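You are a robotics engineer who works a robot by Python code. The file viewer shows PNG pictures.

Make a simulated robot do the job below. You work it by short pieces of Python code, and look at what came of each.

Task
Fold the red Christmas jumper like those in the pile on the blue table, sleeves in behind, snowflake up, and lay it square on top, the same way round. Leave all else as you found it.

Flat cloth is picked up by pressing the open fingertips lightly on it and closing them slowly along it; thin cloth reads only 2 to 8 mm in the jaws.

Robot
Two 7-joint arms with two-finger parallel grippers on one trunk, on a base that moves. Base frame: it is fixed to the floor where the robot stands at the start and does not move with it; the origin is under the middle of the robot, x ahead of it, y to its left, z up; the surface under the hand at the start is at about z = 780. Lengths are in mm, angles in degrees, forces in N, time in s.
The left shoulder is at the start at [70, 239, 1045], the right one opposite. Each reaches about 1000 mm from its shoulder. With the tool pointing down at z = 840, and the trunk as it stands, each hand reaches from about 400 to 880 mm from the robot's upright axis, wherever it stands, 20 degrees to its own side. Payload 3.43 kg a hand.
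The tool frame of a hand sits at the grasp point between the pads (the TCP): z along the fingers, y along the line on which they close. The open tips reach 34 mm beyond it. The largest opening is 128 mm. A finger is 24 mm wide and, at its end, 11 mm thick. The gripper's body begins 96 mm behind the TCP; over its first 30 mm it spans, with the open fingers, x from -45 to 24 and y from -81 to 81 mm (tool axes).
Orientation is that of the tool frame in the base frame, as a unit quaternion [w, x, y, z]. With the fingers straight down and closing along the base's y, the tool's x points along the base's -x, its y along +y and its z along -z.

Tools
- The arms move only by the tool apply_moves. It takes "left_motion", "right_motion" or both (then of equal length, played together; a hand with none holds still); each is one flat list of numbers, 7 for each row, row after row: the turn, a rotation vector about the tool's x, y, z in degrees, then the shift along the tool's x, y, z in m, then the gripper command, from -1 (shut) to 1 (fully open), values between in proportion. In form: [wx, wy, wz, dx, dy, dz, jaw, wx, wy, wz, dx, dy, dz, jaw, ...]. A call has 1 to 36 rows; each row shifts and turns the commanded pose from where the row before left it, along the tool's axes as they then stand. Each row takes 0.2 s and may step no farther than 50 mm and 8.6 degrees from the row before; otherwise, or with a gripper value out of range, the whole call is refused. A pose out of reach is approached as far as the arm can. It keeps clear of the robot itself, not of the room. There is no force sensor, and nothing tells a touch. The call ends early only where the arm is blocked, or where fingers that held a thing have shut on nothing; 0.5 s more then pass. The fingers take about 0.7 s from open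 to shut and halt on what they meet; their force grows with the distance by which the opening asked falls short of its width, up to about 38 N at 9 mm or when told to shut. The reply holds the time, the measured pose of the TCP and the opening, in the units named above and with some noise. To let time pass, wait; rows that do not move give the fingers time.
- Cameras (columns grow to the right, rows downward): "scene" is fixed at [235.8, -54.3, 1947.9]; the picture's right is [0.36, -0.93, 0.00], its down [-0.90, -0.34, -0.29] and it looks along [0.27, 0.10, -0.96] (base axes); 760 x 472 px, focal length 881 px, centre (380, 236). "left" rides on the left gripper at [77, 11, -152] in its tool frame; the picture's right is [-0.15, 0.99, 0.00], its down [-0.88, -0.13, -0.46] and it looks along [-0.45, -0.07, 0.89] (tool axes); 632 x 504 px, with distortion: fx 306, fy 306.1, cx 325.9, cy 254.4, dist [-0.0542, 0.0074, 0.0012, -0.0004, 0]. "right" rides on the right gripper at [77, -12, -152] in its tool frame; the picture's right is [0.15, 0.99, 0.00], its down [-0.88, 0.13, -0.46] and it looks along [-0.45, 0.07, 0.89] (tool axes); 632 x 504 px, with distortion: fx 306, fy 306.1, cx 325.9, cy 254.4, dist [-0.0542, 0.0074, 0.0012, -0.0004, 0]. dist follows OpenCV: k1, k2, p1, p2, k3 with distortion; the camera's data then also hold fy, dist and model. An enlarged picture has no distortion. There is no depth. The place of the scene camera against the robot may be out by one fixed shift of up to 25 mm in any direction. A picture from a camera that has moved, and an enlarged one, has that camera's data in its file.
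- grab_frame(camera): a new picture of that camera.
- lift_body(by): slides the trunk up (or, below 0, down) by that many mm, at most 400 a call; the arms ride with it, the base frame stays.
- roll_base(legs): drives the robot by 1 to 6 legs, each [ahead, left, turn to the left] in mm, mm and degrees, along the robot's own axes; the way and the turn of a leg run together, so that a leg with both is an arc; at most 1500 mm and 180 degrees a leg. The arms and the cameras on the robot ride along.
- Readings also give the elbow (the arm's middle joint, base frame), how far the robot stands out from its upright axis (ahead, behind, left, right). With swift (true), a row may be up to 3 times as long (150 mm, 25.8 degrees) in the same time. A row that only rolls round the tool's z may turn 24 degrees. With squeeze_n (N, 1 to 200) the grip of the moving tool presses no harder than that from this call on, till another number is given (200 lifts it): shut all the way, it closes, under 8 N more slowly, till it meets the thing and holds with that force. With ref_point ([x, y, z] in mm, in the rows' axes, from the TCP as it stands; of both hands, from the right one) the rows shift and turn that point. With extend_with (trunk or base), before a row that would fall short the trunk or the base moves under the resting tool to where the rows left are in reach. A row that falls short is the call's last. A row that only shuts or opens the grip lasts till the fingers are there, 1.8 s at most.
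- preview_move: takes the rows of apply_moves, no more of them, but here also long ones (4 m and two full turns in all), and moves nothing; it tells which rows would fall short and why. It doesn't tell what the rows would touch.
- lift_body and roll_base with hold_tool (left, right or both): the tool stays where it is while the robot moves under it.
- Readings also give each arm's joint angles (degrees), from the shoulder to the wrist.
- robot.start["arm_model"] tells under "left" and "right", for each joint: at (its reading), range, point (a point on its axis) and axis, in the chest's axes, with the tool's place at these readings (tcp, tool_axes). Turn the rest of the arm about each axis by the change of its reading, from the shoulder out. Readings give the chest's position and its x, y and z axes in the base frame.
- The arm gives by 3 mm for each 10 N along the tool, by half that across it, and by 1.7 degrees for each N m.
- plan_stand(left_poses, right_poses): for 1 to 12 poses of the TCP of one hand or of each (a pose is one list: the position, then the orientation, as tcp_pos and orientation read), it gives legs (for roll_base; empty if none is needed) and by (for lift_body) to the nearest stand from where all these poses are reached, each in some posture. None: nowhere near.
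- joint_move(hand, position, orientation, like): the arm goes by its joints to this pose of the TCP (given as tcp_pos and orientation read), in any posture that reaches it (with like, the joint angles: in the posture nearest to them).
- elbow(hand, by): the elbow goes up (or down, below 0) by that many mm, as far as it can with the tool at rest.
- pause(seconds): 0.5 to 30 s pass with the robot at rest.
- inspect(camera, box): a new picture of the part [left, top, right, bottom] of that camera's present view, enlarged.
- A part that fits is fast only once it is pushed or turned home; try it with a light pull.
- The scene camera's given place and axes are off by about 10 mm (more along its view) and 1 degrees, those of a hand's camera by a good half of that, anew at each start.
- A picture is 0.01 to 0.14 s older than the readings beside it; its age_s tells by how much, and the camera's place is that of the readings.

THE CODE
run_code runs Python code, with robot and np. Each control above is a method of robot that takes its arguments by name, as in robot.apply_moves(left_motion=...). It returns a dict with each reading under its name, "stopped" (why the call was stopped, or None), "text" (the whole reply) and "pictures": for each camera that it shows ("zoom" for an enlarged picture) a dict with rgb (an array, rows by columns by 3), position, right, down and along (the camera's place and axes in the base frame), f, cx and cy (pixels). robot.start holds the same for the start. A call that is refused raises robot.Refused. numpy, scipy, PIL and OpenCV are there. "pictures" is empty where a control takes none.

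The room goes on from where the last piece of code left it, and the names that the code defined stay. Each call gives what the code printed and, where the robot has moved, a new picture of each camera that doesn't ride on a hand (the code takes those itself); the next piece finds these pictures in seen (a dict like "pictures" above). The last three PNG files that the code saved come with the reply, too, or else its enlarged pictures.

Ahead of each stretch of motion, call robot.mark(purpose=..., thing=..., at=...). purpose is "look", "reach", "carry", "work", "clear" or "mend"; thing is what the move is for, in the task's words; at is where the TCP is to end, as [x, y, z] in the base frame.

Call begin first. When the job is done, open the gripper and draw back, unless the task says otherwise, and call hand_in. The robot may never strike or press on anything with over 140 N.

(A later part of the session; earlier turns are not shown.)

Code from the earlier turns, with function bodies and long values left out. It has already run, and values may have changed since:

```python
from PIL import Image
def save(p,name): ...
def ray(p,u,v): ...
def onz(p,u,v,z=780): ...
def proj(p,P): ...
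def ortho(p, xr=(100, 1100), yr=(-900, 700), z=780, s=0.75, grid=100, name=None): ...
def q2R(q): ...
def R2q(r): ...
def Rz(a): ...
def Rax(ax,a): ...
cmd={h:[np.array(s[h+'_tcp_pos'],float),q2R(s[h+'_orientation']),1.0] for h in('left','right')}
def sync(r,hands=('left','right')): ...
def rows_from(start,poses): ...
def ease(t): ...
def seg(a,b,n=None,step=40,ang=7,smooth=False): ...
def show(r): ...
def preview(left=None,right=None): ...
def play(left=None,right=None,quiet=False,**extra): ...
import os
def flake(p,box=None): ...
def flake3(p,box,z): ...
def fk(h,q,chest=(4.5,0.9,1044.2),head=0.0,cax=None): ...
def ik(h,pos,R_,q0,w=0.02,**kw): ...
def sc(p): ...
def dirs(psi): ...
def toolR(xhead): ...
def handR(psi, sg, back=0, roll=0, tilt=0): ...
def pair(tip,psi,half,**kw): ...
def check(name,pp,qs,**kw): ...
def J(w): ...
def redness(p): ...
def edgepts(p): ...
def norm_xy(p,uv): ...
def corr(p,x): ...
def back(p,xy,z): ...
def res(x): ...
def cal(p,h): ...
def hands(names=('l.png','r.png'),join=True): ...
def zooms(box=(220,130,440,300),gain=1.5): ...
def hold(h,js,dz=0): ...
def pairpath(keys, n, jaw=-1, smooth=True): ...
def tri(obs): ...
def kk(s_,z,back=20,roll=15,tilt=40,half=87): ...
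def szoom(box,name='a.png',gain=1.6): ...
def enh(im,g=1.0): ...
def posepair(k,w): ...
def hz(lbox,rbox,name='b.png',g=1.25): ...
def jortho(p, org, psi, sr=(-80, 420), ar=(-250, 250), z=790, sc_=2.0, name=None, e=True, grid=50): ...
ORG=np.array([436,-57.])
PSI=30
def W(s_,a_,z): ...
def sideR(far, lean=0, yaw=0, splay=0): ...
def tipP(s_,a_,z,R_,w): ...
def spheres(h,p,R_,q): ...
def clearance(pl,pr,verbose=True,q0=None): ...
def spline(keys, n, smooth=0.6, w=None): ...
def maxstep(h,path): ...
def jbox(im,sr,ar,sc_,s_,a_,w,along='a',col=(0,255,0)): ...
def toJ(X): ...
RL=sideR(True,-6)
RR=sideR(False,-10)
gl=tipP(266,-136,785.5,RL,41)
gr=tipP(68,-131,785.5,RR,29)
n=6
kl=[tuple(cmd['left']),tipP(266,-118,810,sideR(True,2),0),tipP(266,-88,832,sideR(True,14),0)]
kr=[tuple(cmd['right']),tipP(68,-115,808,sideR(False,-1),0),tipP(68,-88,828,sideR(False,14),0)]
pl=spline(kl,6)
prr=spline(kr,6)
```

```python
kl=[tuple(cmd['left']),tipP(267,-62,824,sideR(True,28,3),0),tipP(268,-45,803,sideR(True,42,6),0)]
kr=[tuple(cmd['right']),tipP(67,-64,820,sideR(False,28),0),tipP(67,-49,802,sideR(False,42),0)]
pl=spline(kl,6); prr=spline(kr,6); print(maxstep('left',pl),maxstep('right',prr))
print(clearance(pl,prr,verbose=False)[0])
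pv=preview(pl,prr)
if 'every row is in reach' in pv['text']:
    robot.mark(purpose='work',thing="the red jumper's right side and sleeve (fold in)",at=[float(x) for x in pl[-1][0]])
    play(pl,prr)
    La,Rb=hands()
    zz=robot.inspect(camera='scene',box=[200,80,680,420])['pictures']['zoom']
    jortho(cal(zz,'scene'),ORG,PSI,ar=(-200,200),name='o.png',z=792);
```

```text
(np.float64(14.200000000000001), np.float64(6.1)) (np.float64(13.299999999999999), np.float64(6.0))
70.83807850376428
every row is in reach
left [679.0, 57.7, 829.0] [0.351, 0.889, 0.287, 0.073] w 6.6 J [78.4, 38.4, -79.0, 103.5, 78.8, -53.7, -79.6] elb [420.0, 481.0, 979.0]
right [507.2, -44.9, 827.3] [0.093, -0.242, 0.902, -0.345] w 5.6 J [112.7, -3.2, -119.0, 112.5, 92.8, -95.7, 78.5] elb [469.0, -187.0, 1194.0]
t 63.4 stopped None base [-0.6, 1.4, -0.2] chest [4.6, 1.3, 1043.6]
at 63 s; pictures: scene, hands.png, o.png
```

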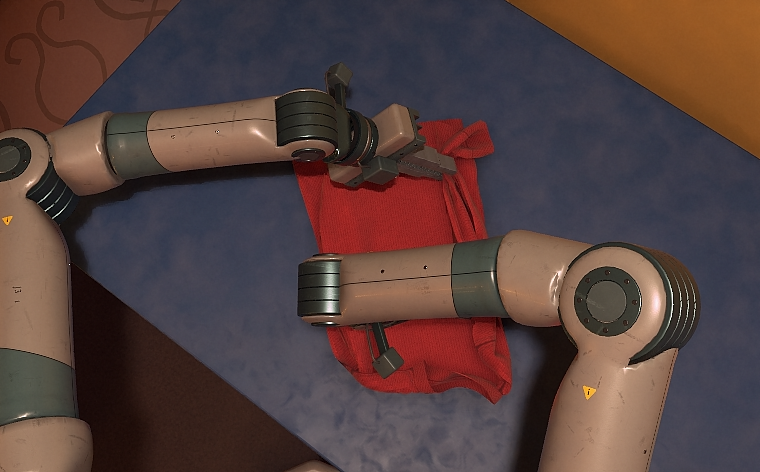

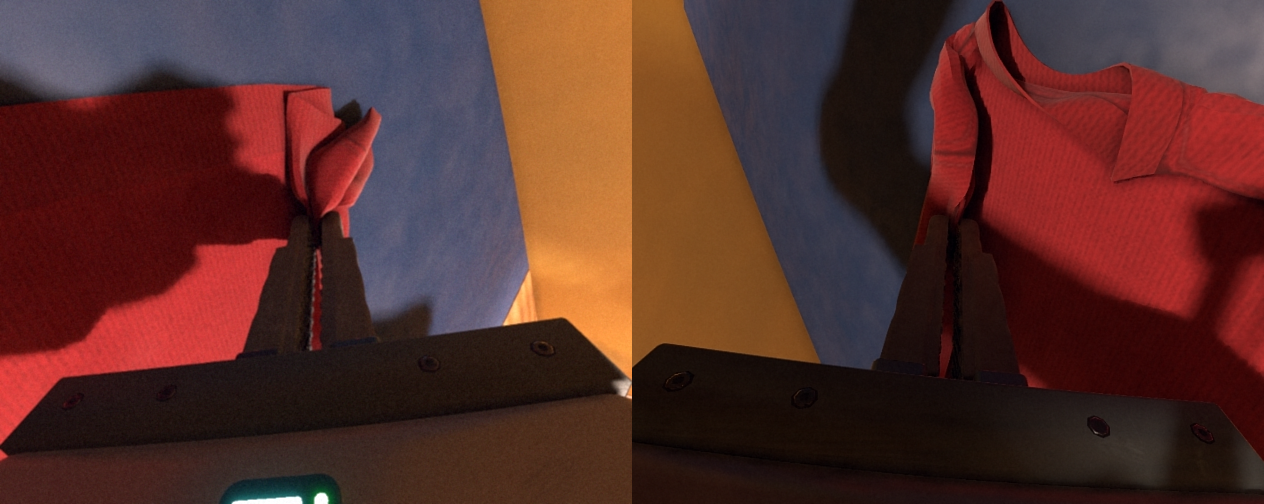

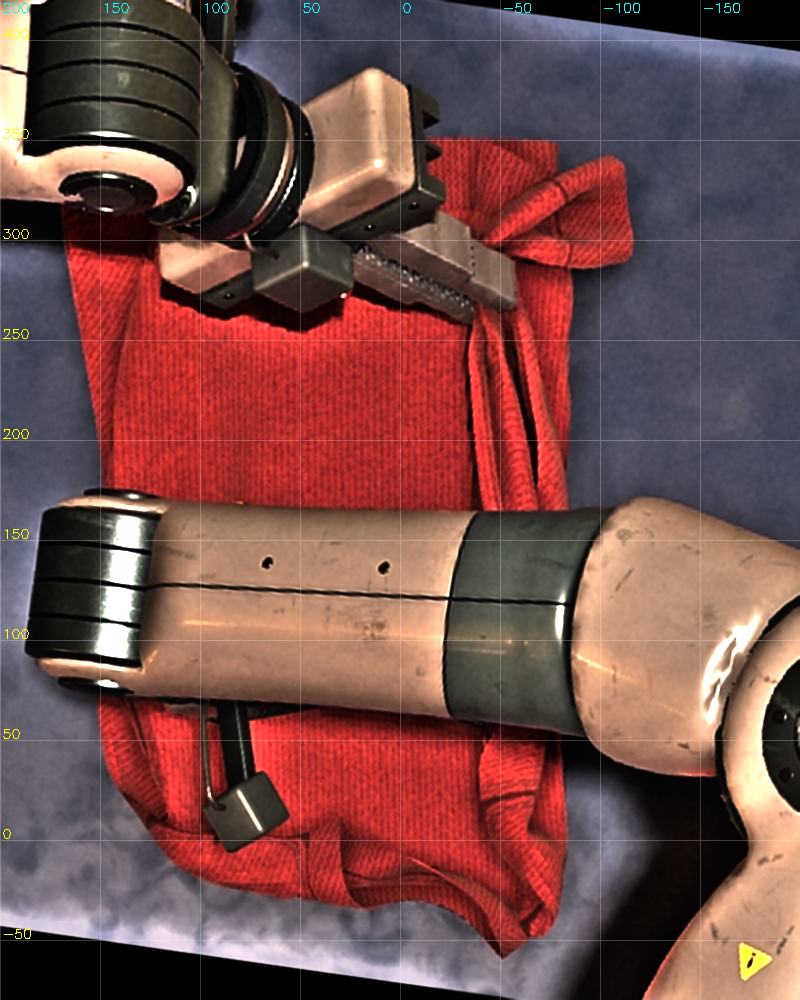

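```python
pl=[tipP(268,-48,800,sideR(True,46,10),0),tipP(268,-51,798,sideR(True,50,14),0),tipP(268,-48,804,sideR(True,50,14),18),tipP(268,-46,804,sideR(True,50,14),18),tipP(268,-36,804,sideR(True,50,14),18),tipP(268,-20,805,sideR(True,50,12),18),tipP(268,0,810,sideR(True,47,9),18),tipP(268,20,826,sideR(True,41,6),22),tipP(268,35,850,sideR(True,34,3),28)]
prr=[tipP(67,-53,799,sideR(False,45),0),tipP(67,-57,797,sideR(False,48),0),tipP(67,-54,803,sideR(False,48),18),tipP(67,-52,803,sideR(False,48),18),tipP(67,-42,803,sideR(False,48),18),tipP(67,-26,804,sideR(False,47),18),tipP(67,-8,810,sideR(False,43),18),tipP(67,10,826,sideR(False,36),22),tipP(67,22,850,sideR(False,28),28)]
print(maxstep('left',pl),maxstep('right',prr))
print(clearance(pl,prr,verbose=True)[0])
pv=preview(pl,prr)
```

```text
(np.float64(29.0), np.float64(7.6)) (np.float64(27.7), np.float64(8.0))
0 gap 73 err [0. 0.] [ 75.  39. -78. 104.  77. -49. -77.] [ 112.   -5. -121.  111.   92.  -97.   79.] low 833
1 gap 73 err [0. 0.] [ 73.  40. -77. 104.  76. -45. -73.] [ 112.   -7. -122.  111.   92.  -98.   80.] low 821
2 gap 73 err [0. 0.] [ 73.  41. -76. 105.  76. -46. -73.] [ 112.   -7. -122.  111.   92.  -99.   80.] low 827
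3 gap 73 err [0. 0.] [ 73.  41. -76. 105.  76. -46. -73.] [ 112.   -7. -122.  111.   92.  -99.   80.] low 827
4 gap 73 err [0. 0.] [ 73.  42. -76. 106.  77. -46. -74.] [ 112.   -8. -121.  110.   93.  -99.   80.] low 827
5 gap 74 err [0. 0.] [ 73.  45. -76. 108.  77. -45. -76.] [ 112.   -9. -120.  110.   94.  -99.   81.] low 828
6 gap 75 err [0. 0.] [ 75.  46. -77. 109.  79. -49. -79.] [ 113.   -8. -117.  110.   96.  -98.   80.] low 841
7 gap 76 err [0. 0.] [ 79.  46. -77. 110.  83. -56. -81.] [ 114.   -5. -112.  110.   98.  -96.   78.] low 872
8 gap 77 err [0. 0.] [ 85.  45. -78. 108.  87. -65. -84.] [ 115.   -0. -107.  111.  101.  -93.   75.] low 913
73.18527047504236
every row is in reach
at 63 s; pictures: scene
```

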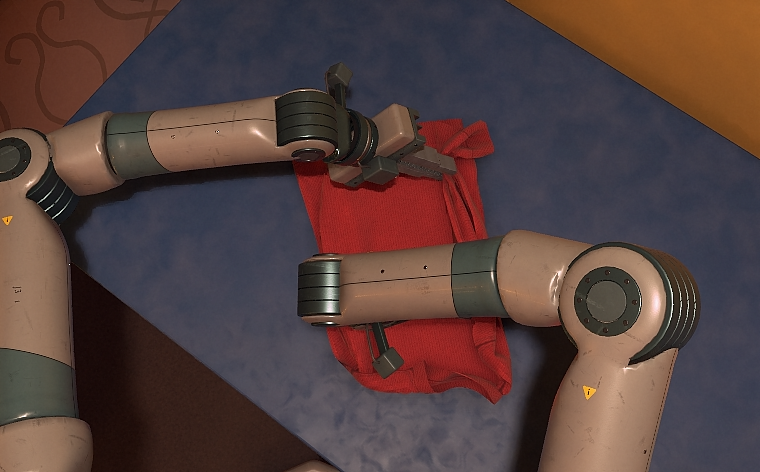

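```python
def sR(far,lean,vyaw=0,splay=0): return Rz(vyaw)*sideR(far,lean,0,splay)
pl=[tipP(268,-48,801,Rz(5)*sideR(True,45,4),0),tipP(268,-51,798,Rz(10)*sideR(True,49,2),0),tipP(268,-48,804,sR(True,49,12),18),tipP(268,-46,804,sR(True,49,12),18),tipP(267,-36,804,sR(True,49,12),18),tipP(265,-20,805,sR(True,49,10),18),tipP(263,0,810,sR(True,46,7),18),tipP(263,20,826,sR(True,40,4),22),tipP(265,38,850,sR(True,33,2),28)]
print(maxstep('left',pl),maxstep('right',prr))
d=clearance(pl,prr,verbose=False)[0]; print(d)
pv=preview(pl,prr)
if 'every row is in reach' in pv['text'] and d>25:
    robot.mark(purpose='work',thing="the red jumper's right side and sleeve (fold in)",at=[float(x) for x in pl[1][0]])
    play(pl[:2],prr[:2],quiet=True)
    robot.mark(purpose='clear',thing="the red jumper's right side and sleeve",at=[float(x) for x in pl[-1][0]])
    play(pl[2:],prr[2:])
    La,Rb=hands()
    zz=robot.inspect(camera='scene',box=[200,80,680,420])['pictures']['zoom']
    jortho(cal(zz,'scene'),ORG,PSI,ar=(-200,200),name='o.png',z=792);
```

```text
(np.float64(30.4), np.float64(7.3)) (np.float64(27.7), np.float64(8.0))
29.72293549109719
every row is in reach
left [636.6, 123.7, 879.2] [0.274, 0.921, 0.266, 0.079] w 27.5 J [86.7, 45.1, -79.8, 110.7, 85.8, -65.3, -81.8] elb [395.0, 520.0, 1032.0]
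right [474.7, 10.3, 880.2] [0.062, -0.253, 0.936, -0.235] w 27.9 J [115.0, -0.4, -106.9, 111.7, 101.3, -93.4, 75.6] elb [462.0, -205.0, 1217.0]
t 66.5 stopped None base [-0.6, 1.4, -0.2] chest [4.4, 1.6, 1044.0]
at 67 s; pictures: scene, hands.png, o.png
```

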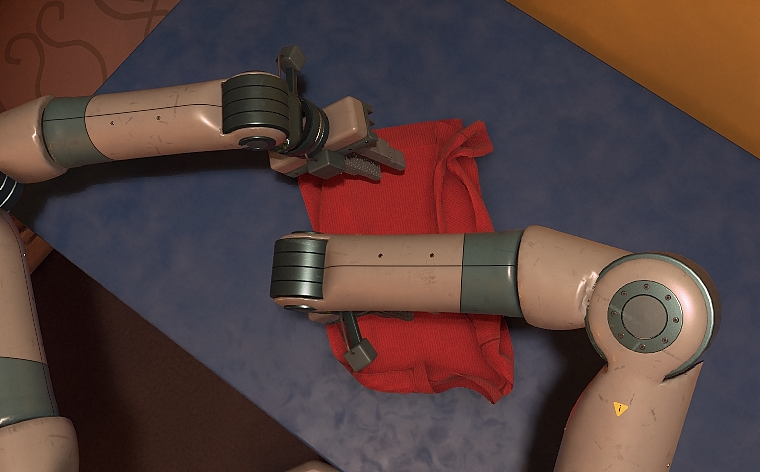

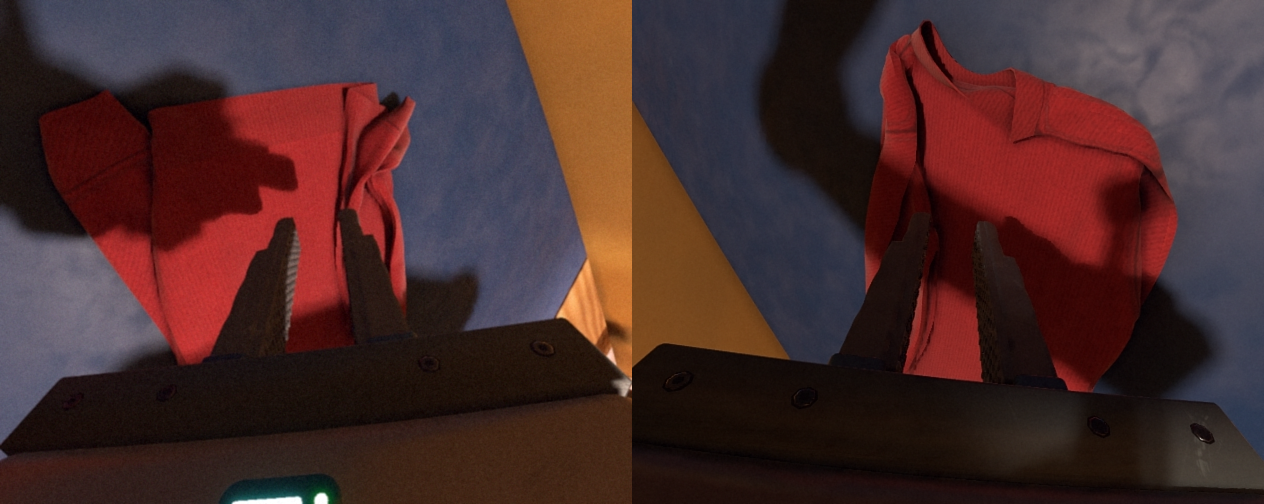

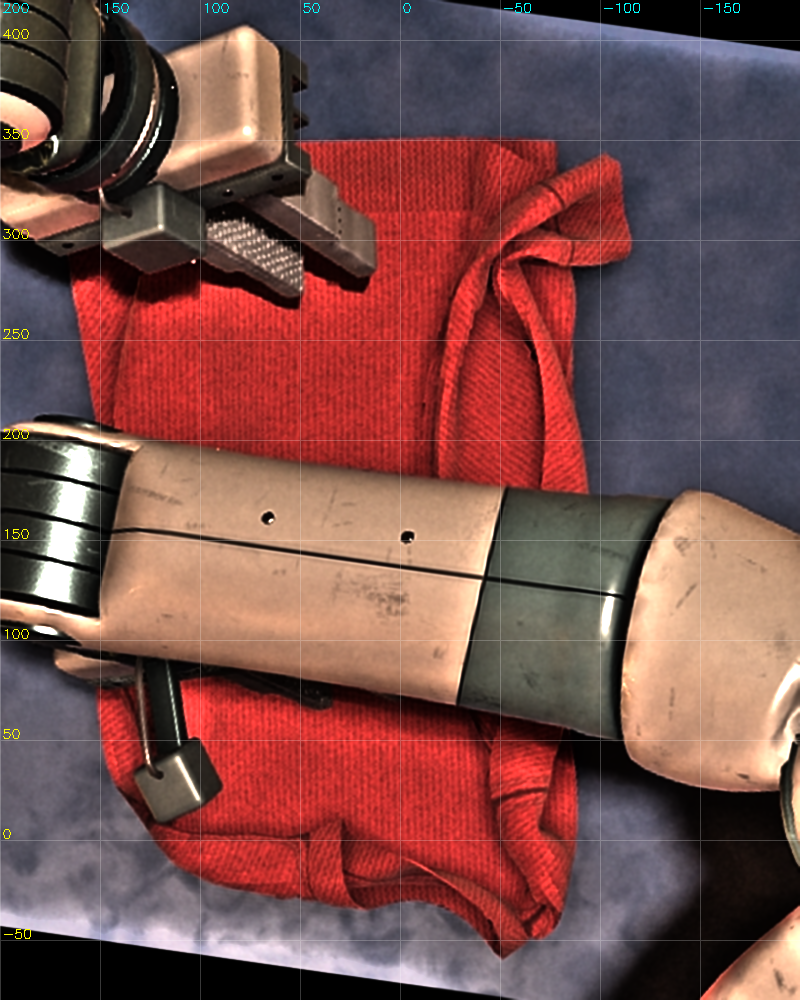

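```python
hl=tipP(295,141,832,sR(True,7),56); hr=tipP(68,139,832,sR(False,10),30)
pl=seg(cmd['left'],hl,n=7,smooth=True); prr=seg(cmd['right'],hr,n=7,smooth=True)
d,q=clearance(pl,prr); print(maxstep('left',pl),maxstep('right',prr))
tl=[tipP(295,141,786,sR(True,7),56),tipP(295,95,832,sR(True,-14),0),tipP(295,75,820,sR(True,-28),0),tipP(295,62,800,sR(True,-38),0),tipP(295,62,800,sR(True,-45),0),tipP(295,20,806,sR(True,-38),0)]
tr=[tipP(68,139,786,sR(False,10),30),tipP(68,95,828,sR(False,-14),0),tipP(68,75,820,sR(False,-28),0),tipP(68,60,800,sR(False,-42),0),tipP(68,60,800,sR(False,-48),0),tipP(68,20,806,sR(False,-48),0)]
clearance(tl,tr,q0=q)
pv=robot.preview_move(left_motion=rows_from(cmd['left'],[hl]+tl),right_motion=rows_from(cmd['right'],[hr]+tr)); print(pv['text'])
```

```text
0 gap 70 err [0. 0.] [ 87.  45. -80. 109.  87. -67. -83.] [ 114.   -0. -107.  111.  101.  -93.   75.] low 917
1 gap 74 err [0. 0.] [ 88.  45. -81. 108.  89. -70. -85.] [ 114.   -1. -105.  111.  102.  -92.   76.] low 923
2 gap 80 err [0. 0.] [ 90.  45. -82. 107.  91. -75. -87.] [ 113.   -1. -104.  110.  103.  -90.   76.] low 929
3 gap 86 err [0. 0.] [ 91.  44. -84. 105.  92. -80. -88.] [ 112.   -2. -102.  110.  103.  -88.   77.] low 936
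4 gap 93 err [0. 0.] [ 92.  44. -85. 103.  93. -84. -90.] [ 111.   -3. -101.  109.  103.  -86.   78.] low 940
5 gap 97 err [0. 0.] [ 93.  43. -86. 102.  94. -87. -91.] [ 110.   -3. -100.  109.  103.  -85.   78.] low 941
6 gap 99 err [0. 0.] [ 94.  43. -87. 102.  94. -88. -91.] [109.  -3. -99. 109. 103. -84.  78.] low 942
(np.float64(20.1), np.float64(5.5)) (np.float64(23.0), np.float64(3.8))
0 gap 99 err [0. 0.] [ 90.  44. -88. 102.  90. -85. -91.] [ 106.   -4. -103.  109.   99.  -81.   80.] low 896
1 gap 99 err [0. 0.] [  97.   24.  -93.   82.   96. -104.  -92.] [100.  17. -94. 114. 104. -72.  65.] low 932
2 gap 99 err [0. 0.] [  96.   12.  -99.   67.   95. -113.  -97.] [ 92.  27. -90. 113. 108. -67.  53.] low 896
3 gap 100 err [0. 0.] [  97.    1. -114.   53.  102. -113. -104.] [ 82.  33. -86. 110. 115. -63.  39.] low 843
4 gap 100 err [0. 0.] [  98.   -6. -129.   43.  112. -113. -110.] [ 78.  35. -83. 108. 119. -62.  33.] low 827
5 gap 104 err [0. 0.] [  98.   -9. -127.   36.  112. -111. -113.] [ 78.  38. -82. 105. 122. -66.  29.] low 833
every row is in reach
at 67 s; pictures: scene
```

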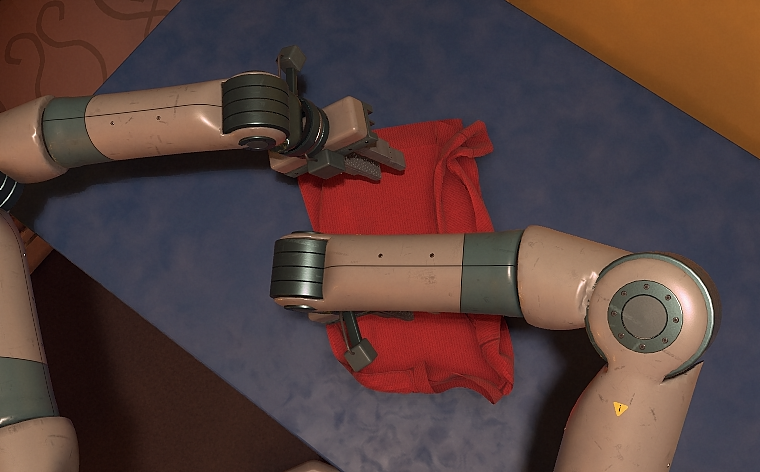

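```python
robot.mark(purpose='reach',thing="the red jumper's left side and sleeve",at=[float(x) for x in hl[0]])
pl=seg(cmd['left'],hl,n=6,smooth=True); prr=seg(cmd['right'],hr,n=6,smooth=True)
play(pl,prr); La,Rb=hands()
zl=robot.inspect(camera='left',box=[180,20,480,340])['pictures']['zoom']; zr=robot.inspect(camera='right',box=[180,40,480,380])['pictures']['zoom']
a=jortho(cal(zl,'left'),ORG,PSI,sr=(180,390),ar=(50,200),z=793,sc_=4,grid=25); jbox(a,(180,390),(50,200),4,295,141,56)
b=jortho(cal(zr,'right'),ORG,PSI,sr=(-60,150),ar=(50,200),z=793,sc_=4,grid=25); jbox(b,(-60,150),(50,200),4,68,139,30)
Image.fromarray(np.hstack([a,b])).save('o.png')
```

```text
left [618.9, 216.0, 866.4] [0.059, 0.964, 0.259, 0.019] w 56.8 J [94.9, 43.7, -87.7, 103.1, 94.3, -87.5, -90.4] elb [401.0, 512.0, 1074.0]
right [422.6, 103.2, 865.5] [0.023, -0.259, 0.962, -0.085] w 30.8 J [110.0, -3.4, -99.4, 109.2, 103.8, -83.9, 79.0] elb [472.0, -182.0, 1184.0]
t 68.5 stopped None base [-0.6, 1.4, -0.2] chest [4.5, 1.6, 1043.5]
at 69 s; pictures: scene, hands.png, o.png
```

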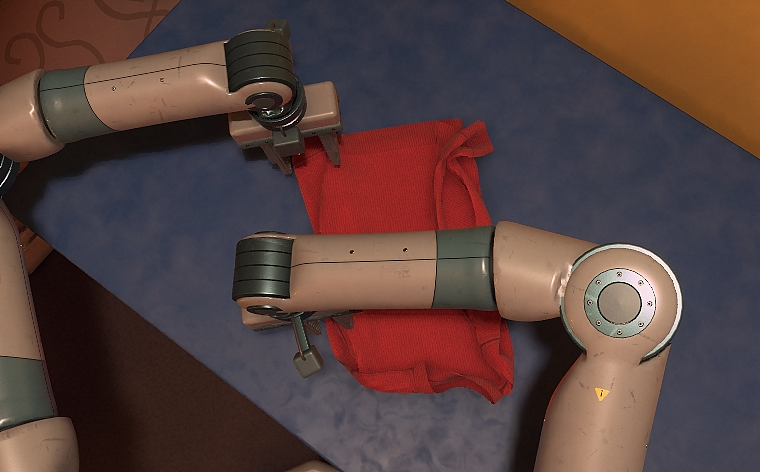

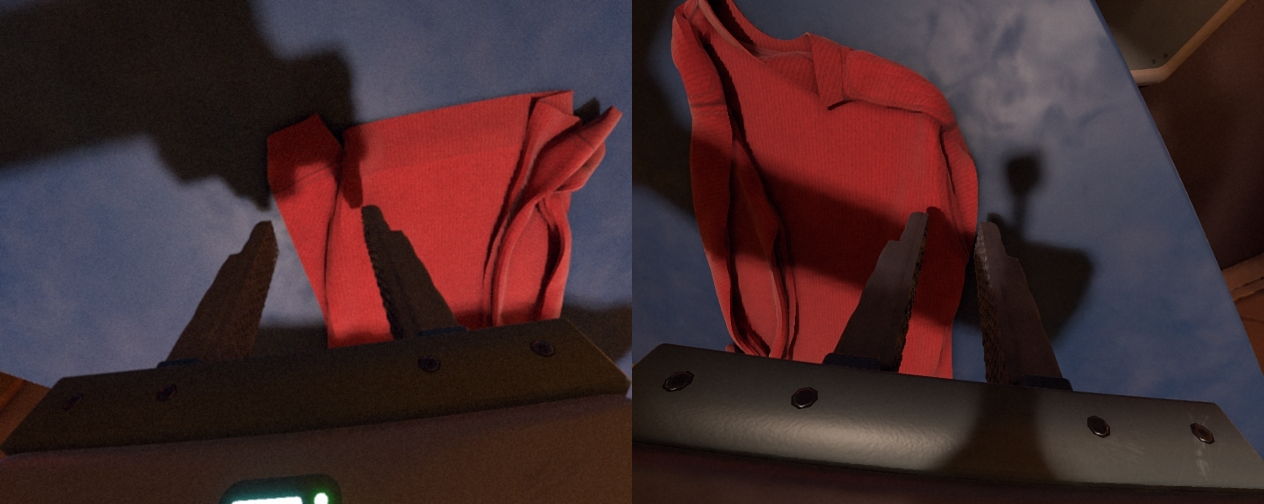

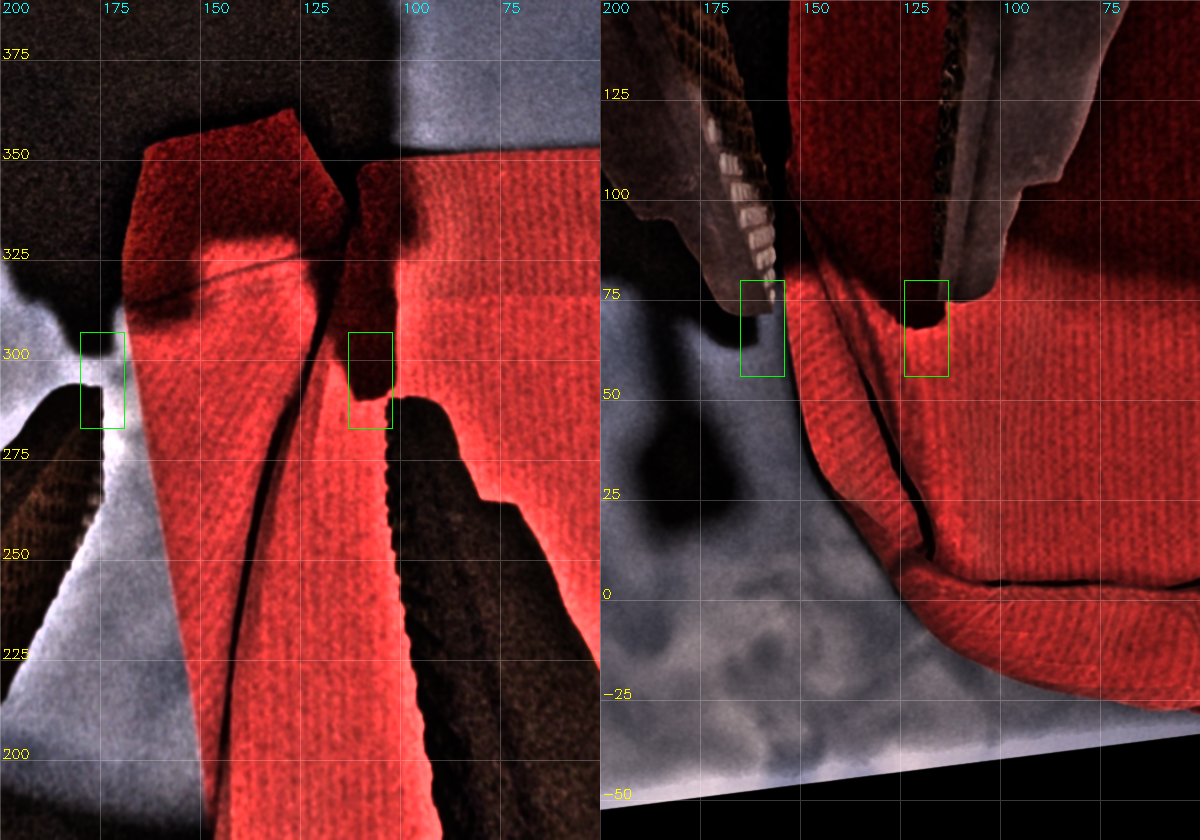

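```python
RL=sR(True,6); RR=sR(False,10)
gl=tipP(291,140.5,785.5,RL,56); gr=tipP(62,142,785.5,RR,30)
robot.mark(purpose='reach',thing="the red jumper's left side and sleeve",at=[float(x) for x in gl[0]])
r=play(seg(cmd['left'],gl,n=5,smooth=True),seg(cmd['right'],gr,n=5,smooth=True))
print(gl[0],gr[0])
a,b=zooms((200,110,460,310),1.6); os.replace('zooms.png','z_before.png')
n=7
pl=[tipP(291,140.5-12*(i+1)/n,785.2-0.7*(i+1)/n,RL,56-(56-5)*(i+1)/n) for i in range(n)]+[tipP(291,128,784.8,RL,0)]
prr=[tipP(62,142-7*(i+1)/n,785.0,RR,30-(30-5)*(i+1)/n) for i in range(n)]+[tipP(62,134.5,785.2,RR,0)]
if r['stopped'] is None:
    play(pl,prr)
    La,Rb=hands(); zooms((200,90,460,290),1.6);
```

```text
left [615.9, 213.3, 820.5] [0.051, 0.964, 0.259, 0.015] w 55.8 J [91.0, 43.3, -89.2, 103.8, 90.6, -85.2, -89.5] elb [404.0, 509.0, 1050.0]
right [415.7, 102.9, 819.3] [0.023, -0.259, 0.962, -0.085] w 30.8 J [106.3, -4.7, -102.9, 110.7, 99.1, -81.3, 82.0] elb [479.0, -173.0, 1156.0]
t 70.6 stopped None base [-0.6, 1.4, -0.2] chest [4.3, 1.7, 1043.5]
[615.98640863 213.25439559 819.31374444] [415.74155601 102.08865427 818.9834636 ]
left [621.4, 202.3, 820.2] [0.049, 0.965, 0.259, 0.013] w 5.6 J [90.9, 41.5, -89.1, 102.2, 90.7, -85.5, -89.3] elb [412.0, 499.0, 1050.0]
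right [419.3, 96.4, 819.0] [0.022, -0.26, 0.962, -0.086] w 2.2 J [106.2, -3.7, -103.1, 111.0, 98.9, -81.4, 81.4] elb [481.0, -180.0, 1155.0]
t 77.4 stopped None base [-0.6, 1.4, -0.2] chest [4.0, 1.6, 1043.5]
at 77 s; pictures: scene, z_before.png, hands.png, zooms.png
```

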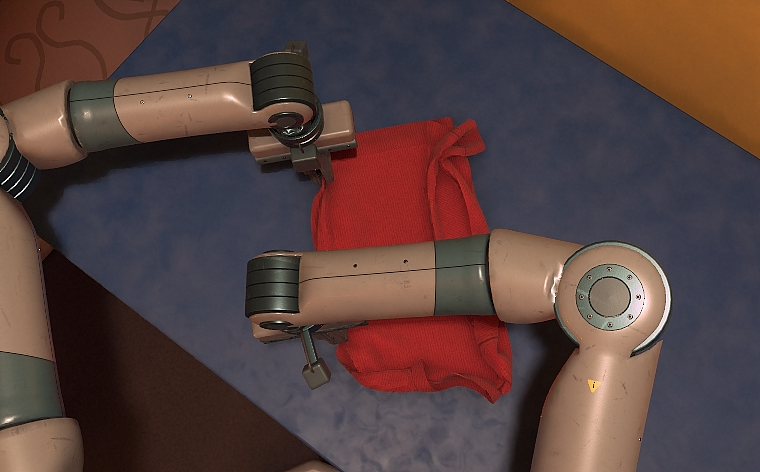

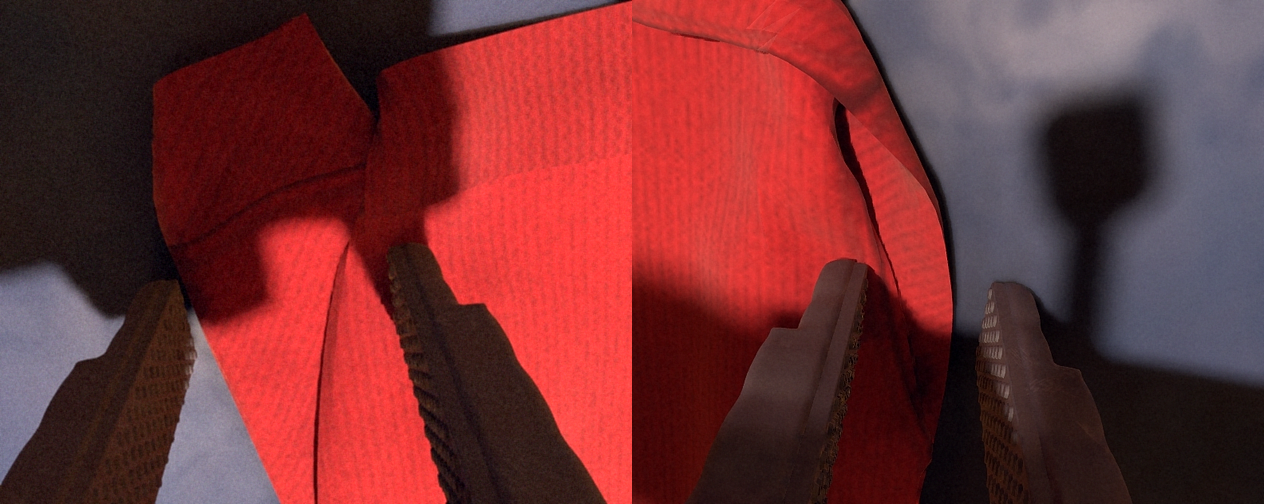

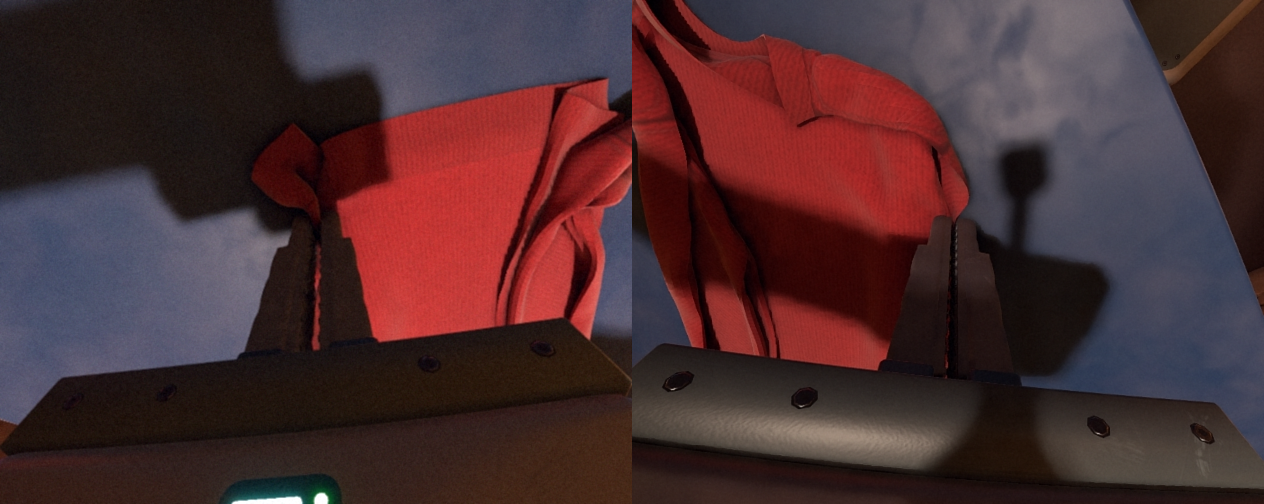

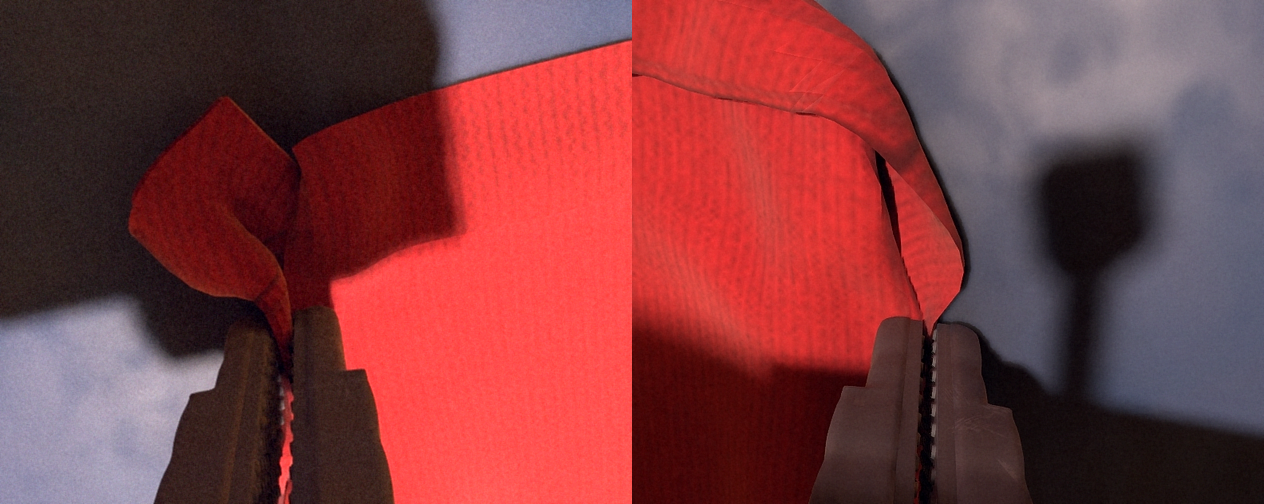

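```python
kl=[tuple(cmd['left']),tipP(291,120,810,sR(True,-2),0),tipP(291,95,830,sR(True,-13),0)]
kr=[tuple(cmd['right']),tipP(62,125,808,sR(False,1),0),tipP(63,96,828,sR(False,-14),0)]
pl=spline(kl,6); prr=spline(kr,6); print(maxstep('left',pl),maxstep('right',prr))
robot.mark(purpose='work',thing="the red jumper's left side and sleeve (fold in)",at=[float(x) for x in pl[-1][0]])
play(pl,prr)
La,Rb=hands(); zooms((200,50,460,290),1.6); szoom([260,100,560,420]);
```

```text
(np.float64(13.2), np.float64(4.1)) (np.float64(14.3), np.float64(5.1))
left [644.2, 162.9, 864.1] [-0.11, 0.96, 0.257, -0.029] w 5.4 J [97.6, 25.0, -94.1, 85.2, 96.6, -102.7, -90.0] elb [469.0, 391.0, 1095.0]
right [447.0, 50.7, 861.2] [-0.029, -0.259, 0.958, 0.117] w 2.2 J [101.0, 17.3, -94.6, 115.8, 103.9, -71.4, 66.2] elb [481.0, -336.0, 1121.0]
t 79.4 stopped None base [-0.6, 1.4, -0.2] chest [4.9, 0.5, 1043.8]
at 82 s; pictures: scene, hands.png, zooms.png, a.png
```

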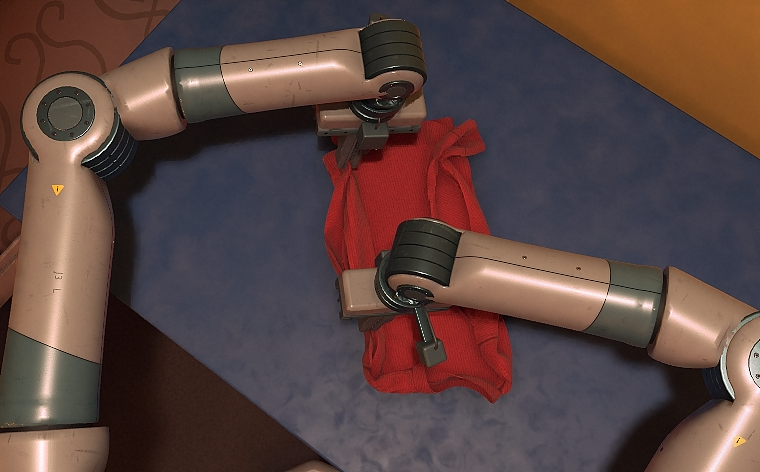

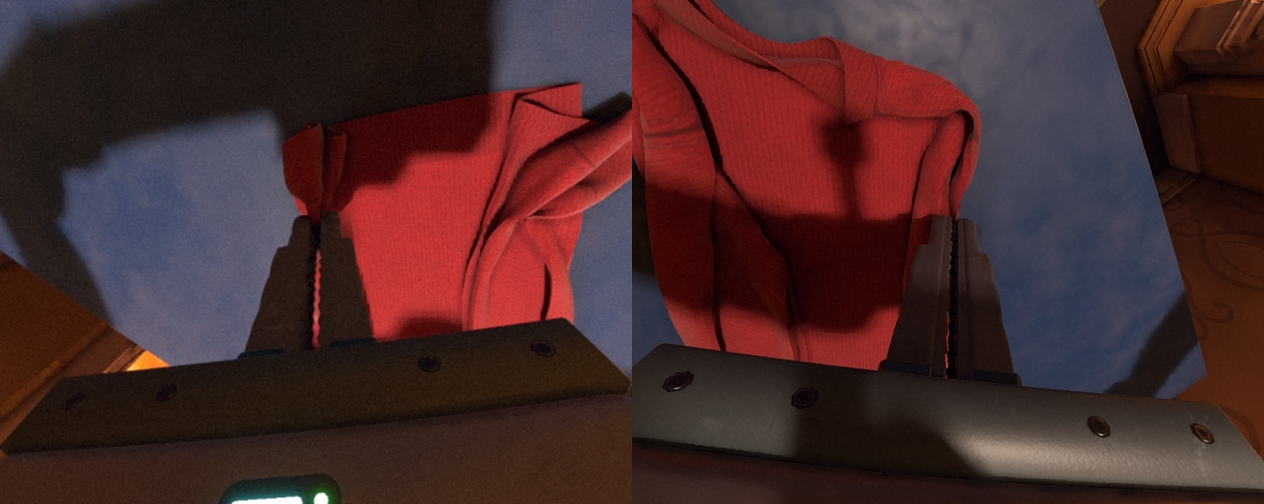

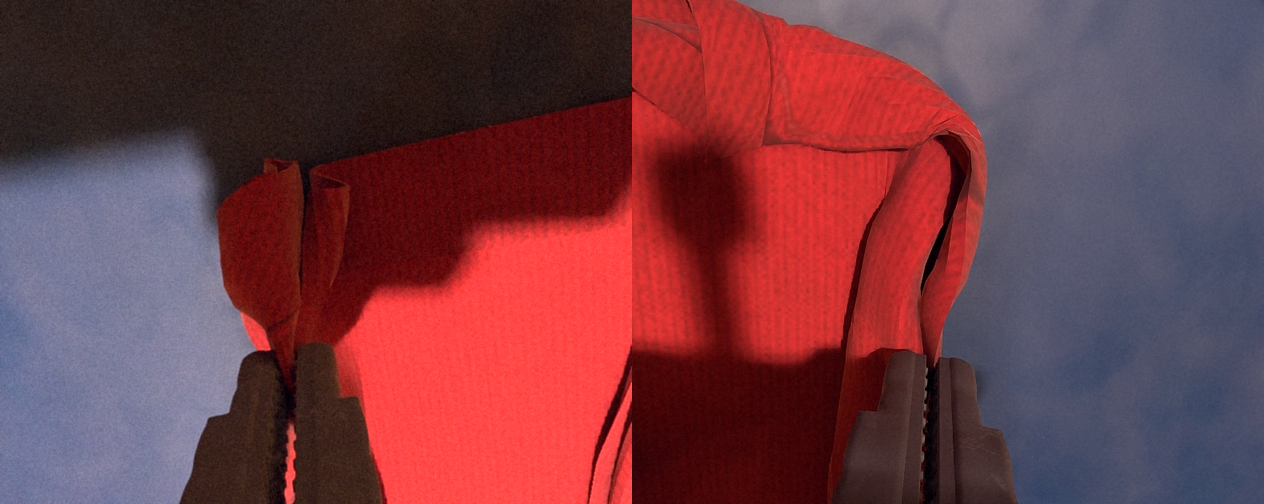

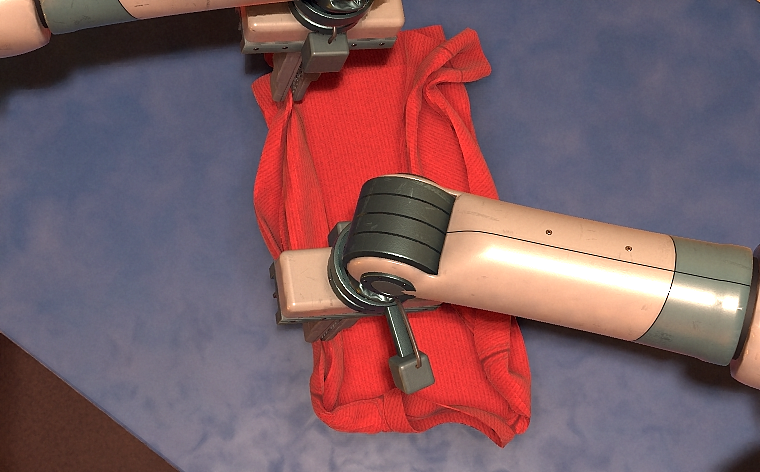

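```python
kl=[tuple(cmd['left']),tipP(293,80,823,sR(True,-26,-3),0),tipP(294,68,803,sR(True,-38,-6),0)]
kr=[tuple(cmd['right']),tipP(60,70,824,sR(False,-28),0),tipP(58,52,805,sR(False,-42),0)]
pl=spline(kl,6); prr=spline(kr,6); print(maxstep('left',pl),maxstep('right',prr))
d=clearance(pl,prr,verbose=False)[0]; print(d)
pv=preview(pl,prr)
def jscene(name='o.png',**kw):
    zz=robot.inspect(camera='scene',box=[200,80,680,420])['pictures']['zoom']
    kw.setdefault('ar',(-200,200)); kw.setdefault('z',792)
    jortho(cal(zz,'scene'),ORG,PSI,name=name,**kw); return cal(zz,'scene')
if 'every row is in reach' in pv['text'] and d>25:
    robot.mark(purpose='work',thing="the red jumper's left side and sleeve (fold in)",at=[float(x) for x in pl[-1][0]])
    play(pl,prr)
    La,Rb=hands(); jscene();
```

```text
(np.float64(11.299999999999999), np.float64(5.6)) (np.float64(13.799999999999999), np.float64(5.9))
93.09174718809265
every row is in reach
left [664.2, 129.1, 830.8] [-0.317, 0.926, 0.196, -0.064] w 5.4 J [101.5, 3.1, -118.7, 62.0, 104.9, -108.1, -104.1] elb [494.0, 234.0, 1114.0]
right [471.6, -2.4, 830.2] [-0.092, -0.241, 0.902, 0.345] w 2.0 J [83.4, 35.0, -86.9, 112.1, 115.6, -62.0, 39.3] elb [437.0, -459.0, 1004.0]
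t 88.1 stopped None base [-0.6, 1.4, -0.2] chest [5.0, -0.7, 1044.0]
at 88 s; pictures: scene, hands.png, o.png
```

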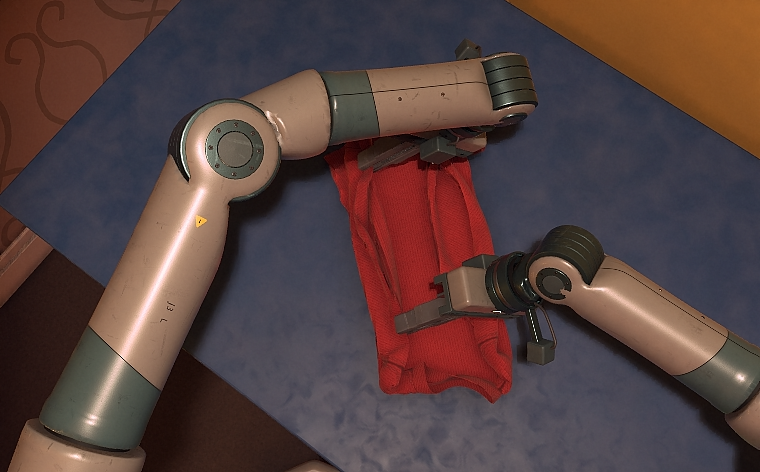

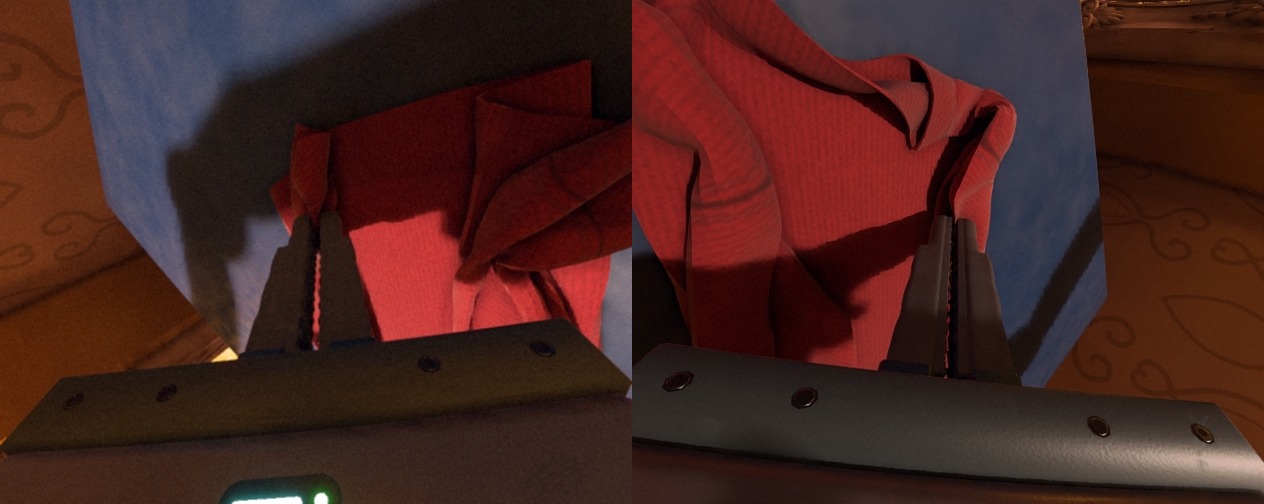

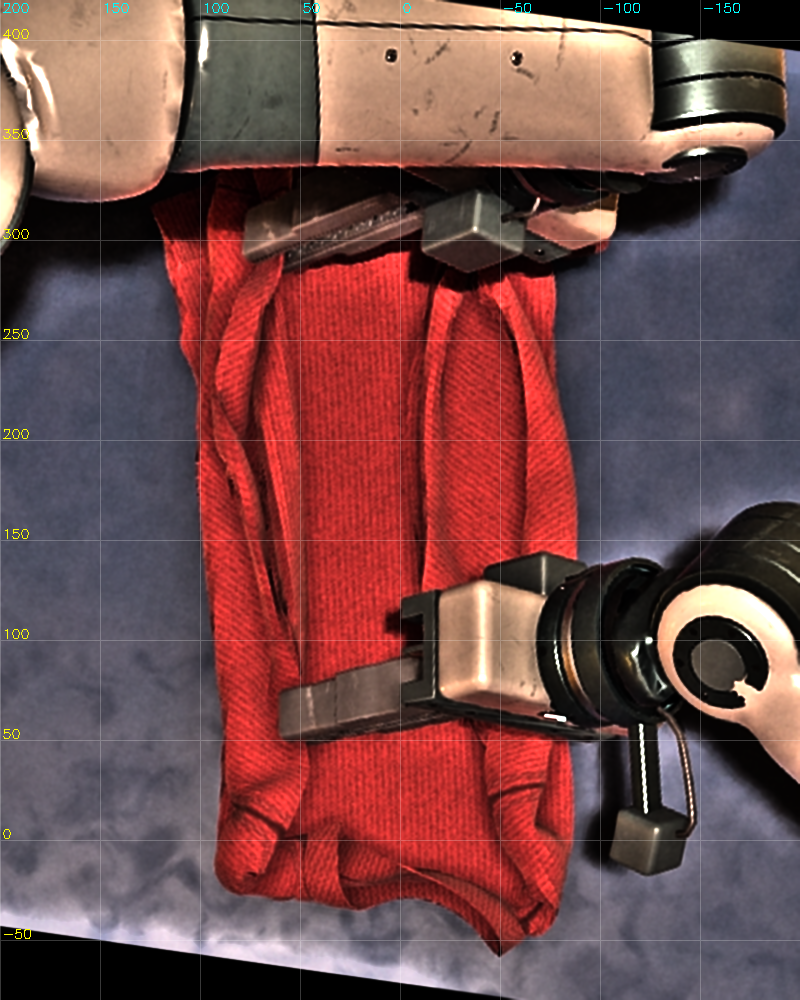

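```python
pl=[tipP(294,58,803,sR(True,-41,-7),0),tipP(294,48,801,sR(True,-43,-8),0),tipP(294,50,798,sR(True,-44,-8),0),tipP(294,47,803,sR(True,-44,-8),18),tipP(294,45,803,sR(True,-44,-8),18),tipP(294,34,804,sR(True,-44,-8),18),tipP(294,20,808,sR(True,-41,-7),18),tipP(294,8,825,sR(True,-34,-5),20),tipP(294,2,850,sR(True,-26,-3),24),tipP(294,0,875,sR(True,-18,0),28)]
prr=[tipP(58,48,804,sR(False,-45),0),tipP(58,44,802,sR(False,-48),0),tipP(58,46,799,sR(False,-48),0),tipP(58,43,804,sR(False,-48),16),tipP(58,41,804,sR(False,-48),16),tipP(58,31,805,sR(False,-48),16),tipP(58,17,809,sR(False,-45),16),tipP(58,2,826,sR(False,-38),20),tipP(58,-12,852,sR(False,-30),24),tipP(58,-25,880,sR(False,-22),28)]
print(maxstep('left',pl),maxstep('right',prr))
d=clearance(pl,prr,verbose=False)[0]; print(d)
pv=preview(pl,prr)
if 'every row is in reach' in pv['text'] and d>25:
    robot.mark(purpose='work',thing="the red jumper's left side and sleeve (fold in)",at=[float(x) for x in pl[2][0]])
    play(pl[:3],prr[:3],quiet=True)
    robot.mark(purpose='clear',thing="the red jumper's left side and sleeve",at=[float(x) for x in pl[-1][0]])
    play(pl[3:],prr[3:])
    La,Rb=hands(); jscene();
```

```text
(np.float64(27.5), np.float64(8.5)) (np.float64(31.3), np.float64(8.0))
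83.03417730553727
every row is in reach
left [695.7, 79.4, 908.6] [-0.153, 0.953, 0.257, -0.039] w 28.1 J [107.1, 5.6, -110.2, 59.0, 110.4, -101.4, -101.0] elb [484.0, 251.0, 1160.0]
right [504.8, -61.0, 911.6] [-0.047, -0.254, 0.948, 0.187] w 28.4 J [99.0, 34.8, -87.8, 111.3, 114.4, -77.7, 45.8] elb [436.0, -457.0, 1104.0]
t 91.3 stopped None base [-0.6, 1.3, -0.2] chest [5.2, -0.9, 1044.0]
at 91 s; pictures: scene, hands.png, o.png
```

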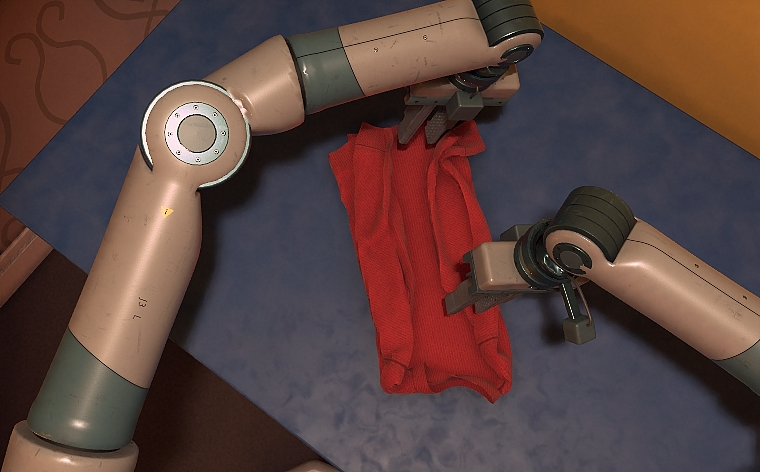

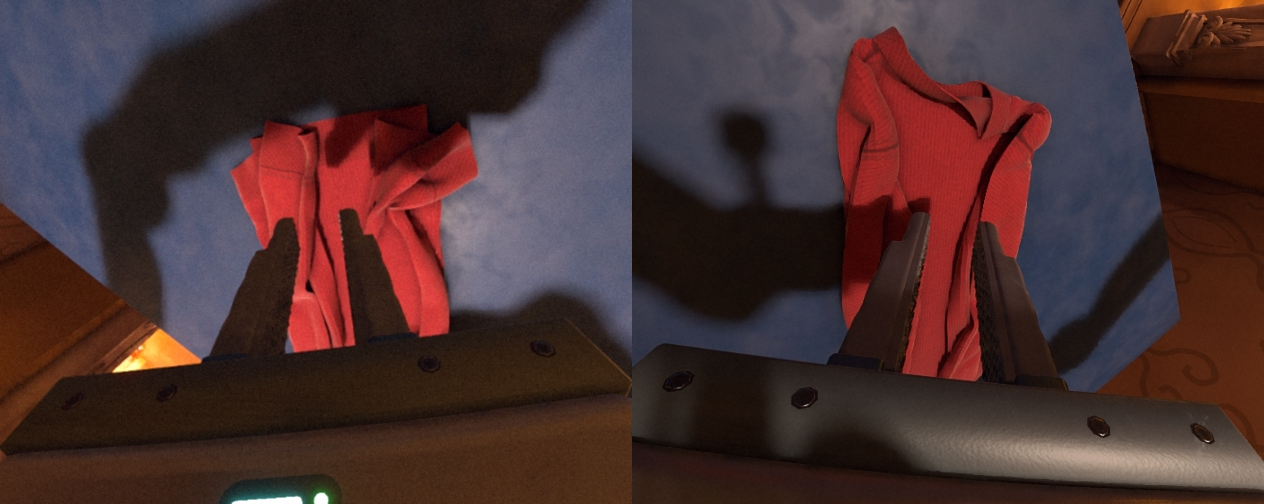

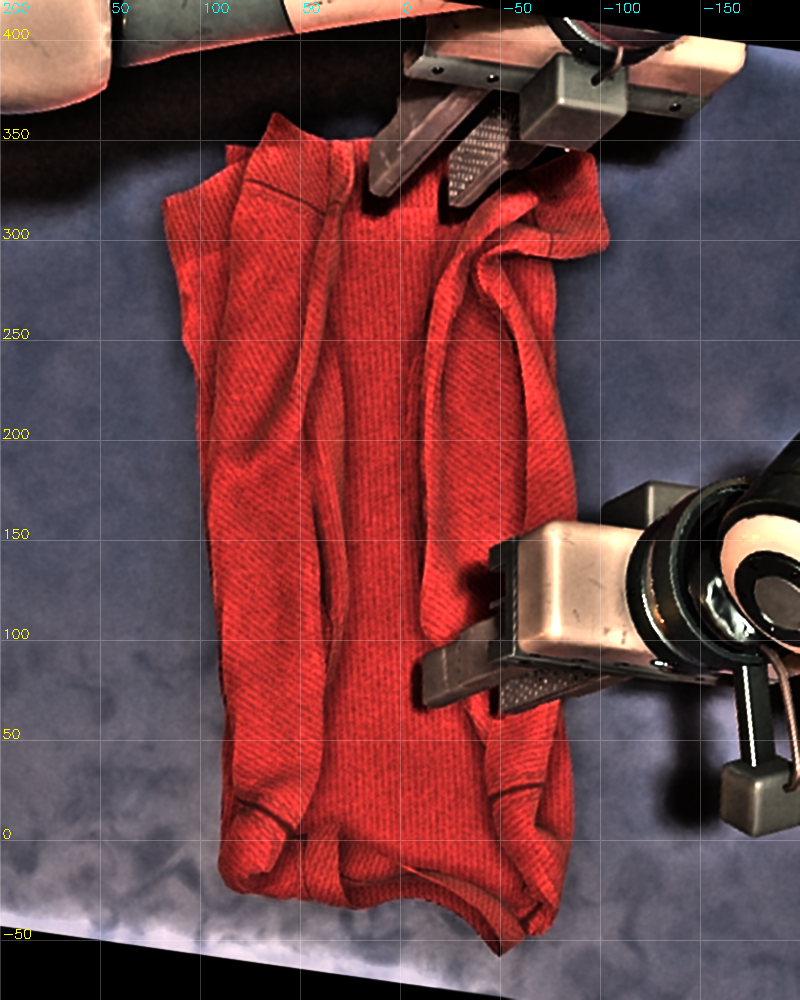

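```python
b=robot.inspect(camera='left',box=[215,95,350,260])['pictures']['zoom']
c=robot.inspect(camera='left',box=[350,90,495,260])['pictures']['zoom']
Image.fromarray(np.hstack([enh(b['rgb'],1.1),enh(c['rgb'],1.1)])).save('b.png')
e=robot.inspect(camera='scene',box=[320,105,500,215])['pictures']['zoom']
Image.fromarray(enh(e['rgb'],1.4)).save('a.png')
f=robot.inspect(camera='right',box=[190,10,440,210])['pictures']['zoom']
Image.fromarray(enh(f['rgb'],1.1)).save('c.png')
Sx=cal(seen['scene'],'scene'); Lx=cal(La,'left')
for nm,u1,u2 in[('left hem corner',(329,153),(231,170)),('left cuff tip',(364,122),(267,120)),('right cuff a',(486,150),(479,175)),('right cuff b',(475,120),(463,122)),('left hem fold',(348,135),(250,139))]:
    X,e_=tri([(Sx,u1),(Lx,u2)]); print(nm,toJ(X),e_, toJ(onz(Lx,*u2,790)),toJ(onz(Sx,*u1,790)))
```

```text
left hem corner [320.9 116.1 792.9] [0.7, 0.7] [319.9 117.7 790. ] [322.8 116.6 790. ]
left cuff tip [360.   61.4 798.5] [0.4, 0.4] [360.   66.3 790. ] [363.8  60.7 790. ]
right cuff a [ 298.  -106.9  785. ] [0.6, 0.6] [ 299.3 -106.9  790. ] [ 295.9 -105.3  790. ]
right cuff b [340.5 -94.6 799.2] [1.7, 1.7] [339.8 -93.6 790. ] [344.5 -98.  790. ]
left hem fold [346.2  86.4 791.8] [0.3, 0.3] [346.2  87.8 790. ] [346.8  86.2 790. ]
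at 91 s; pictures: b.png, a.png, c.png
```

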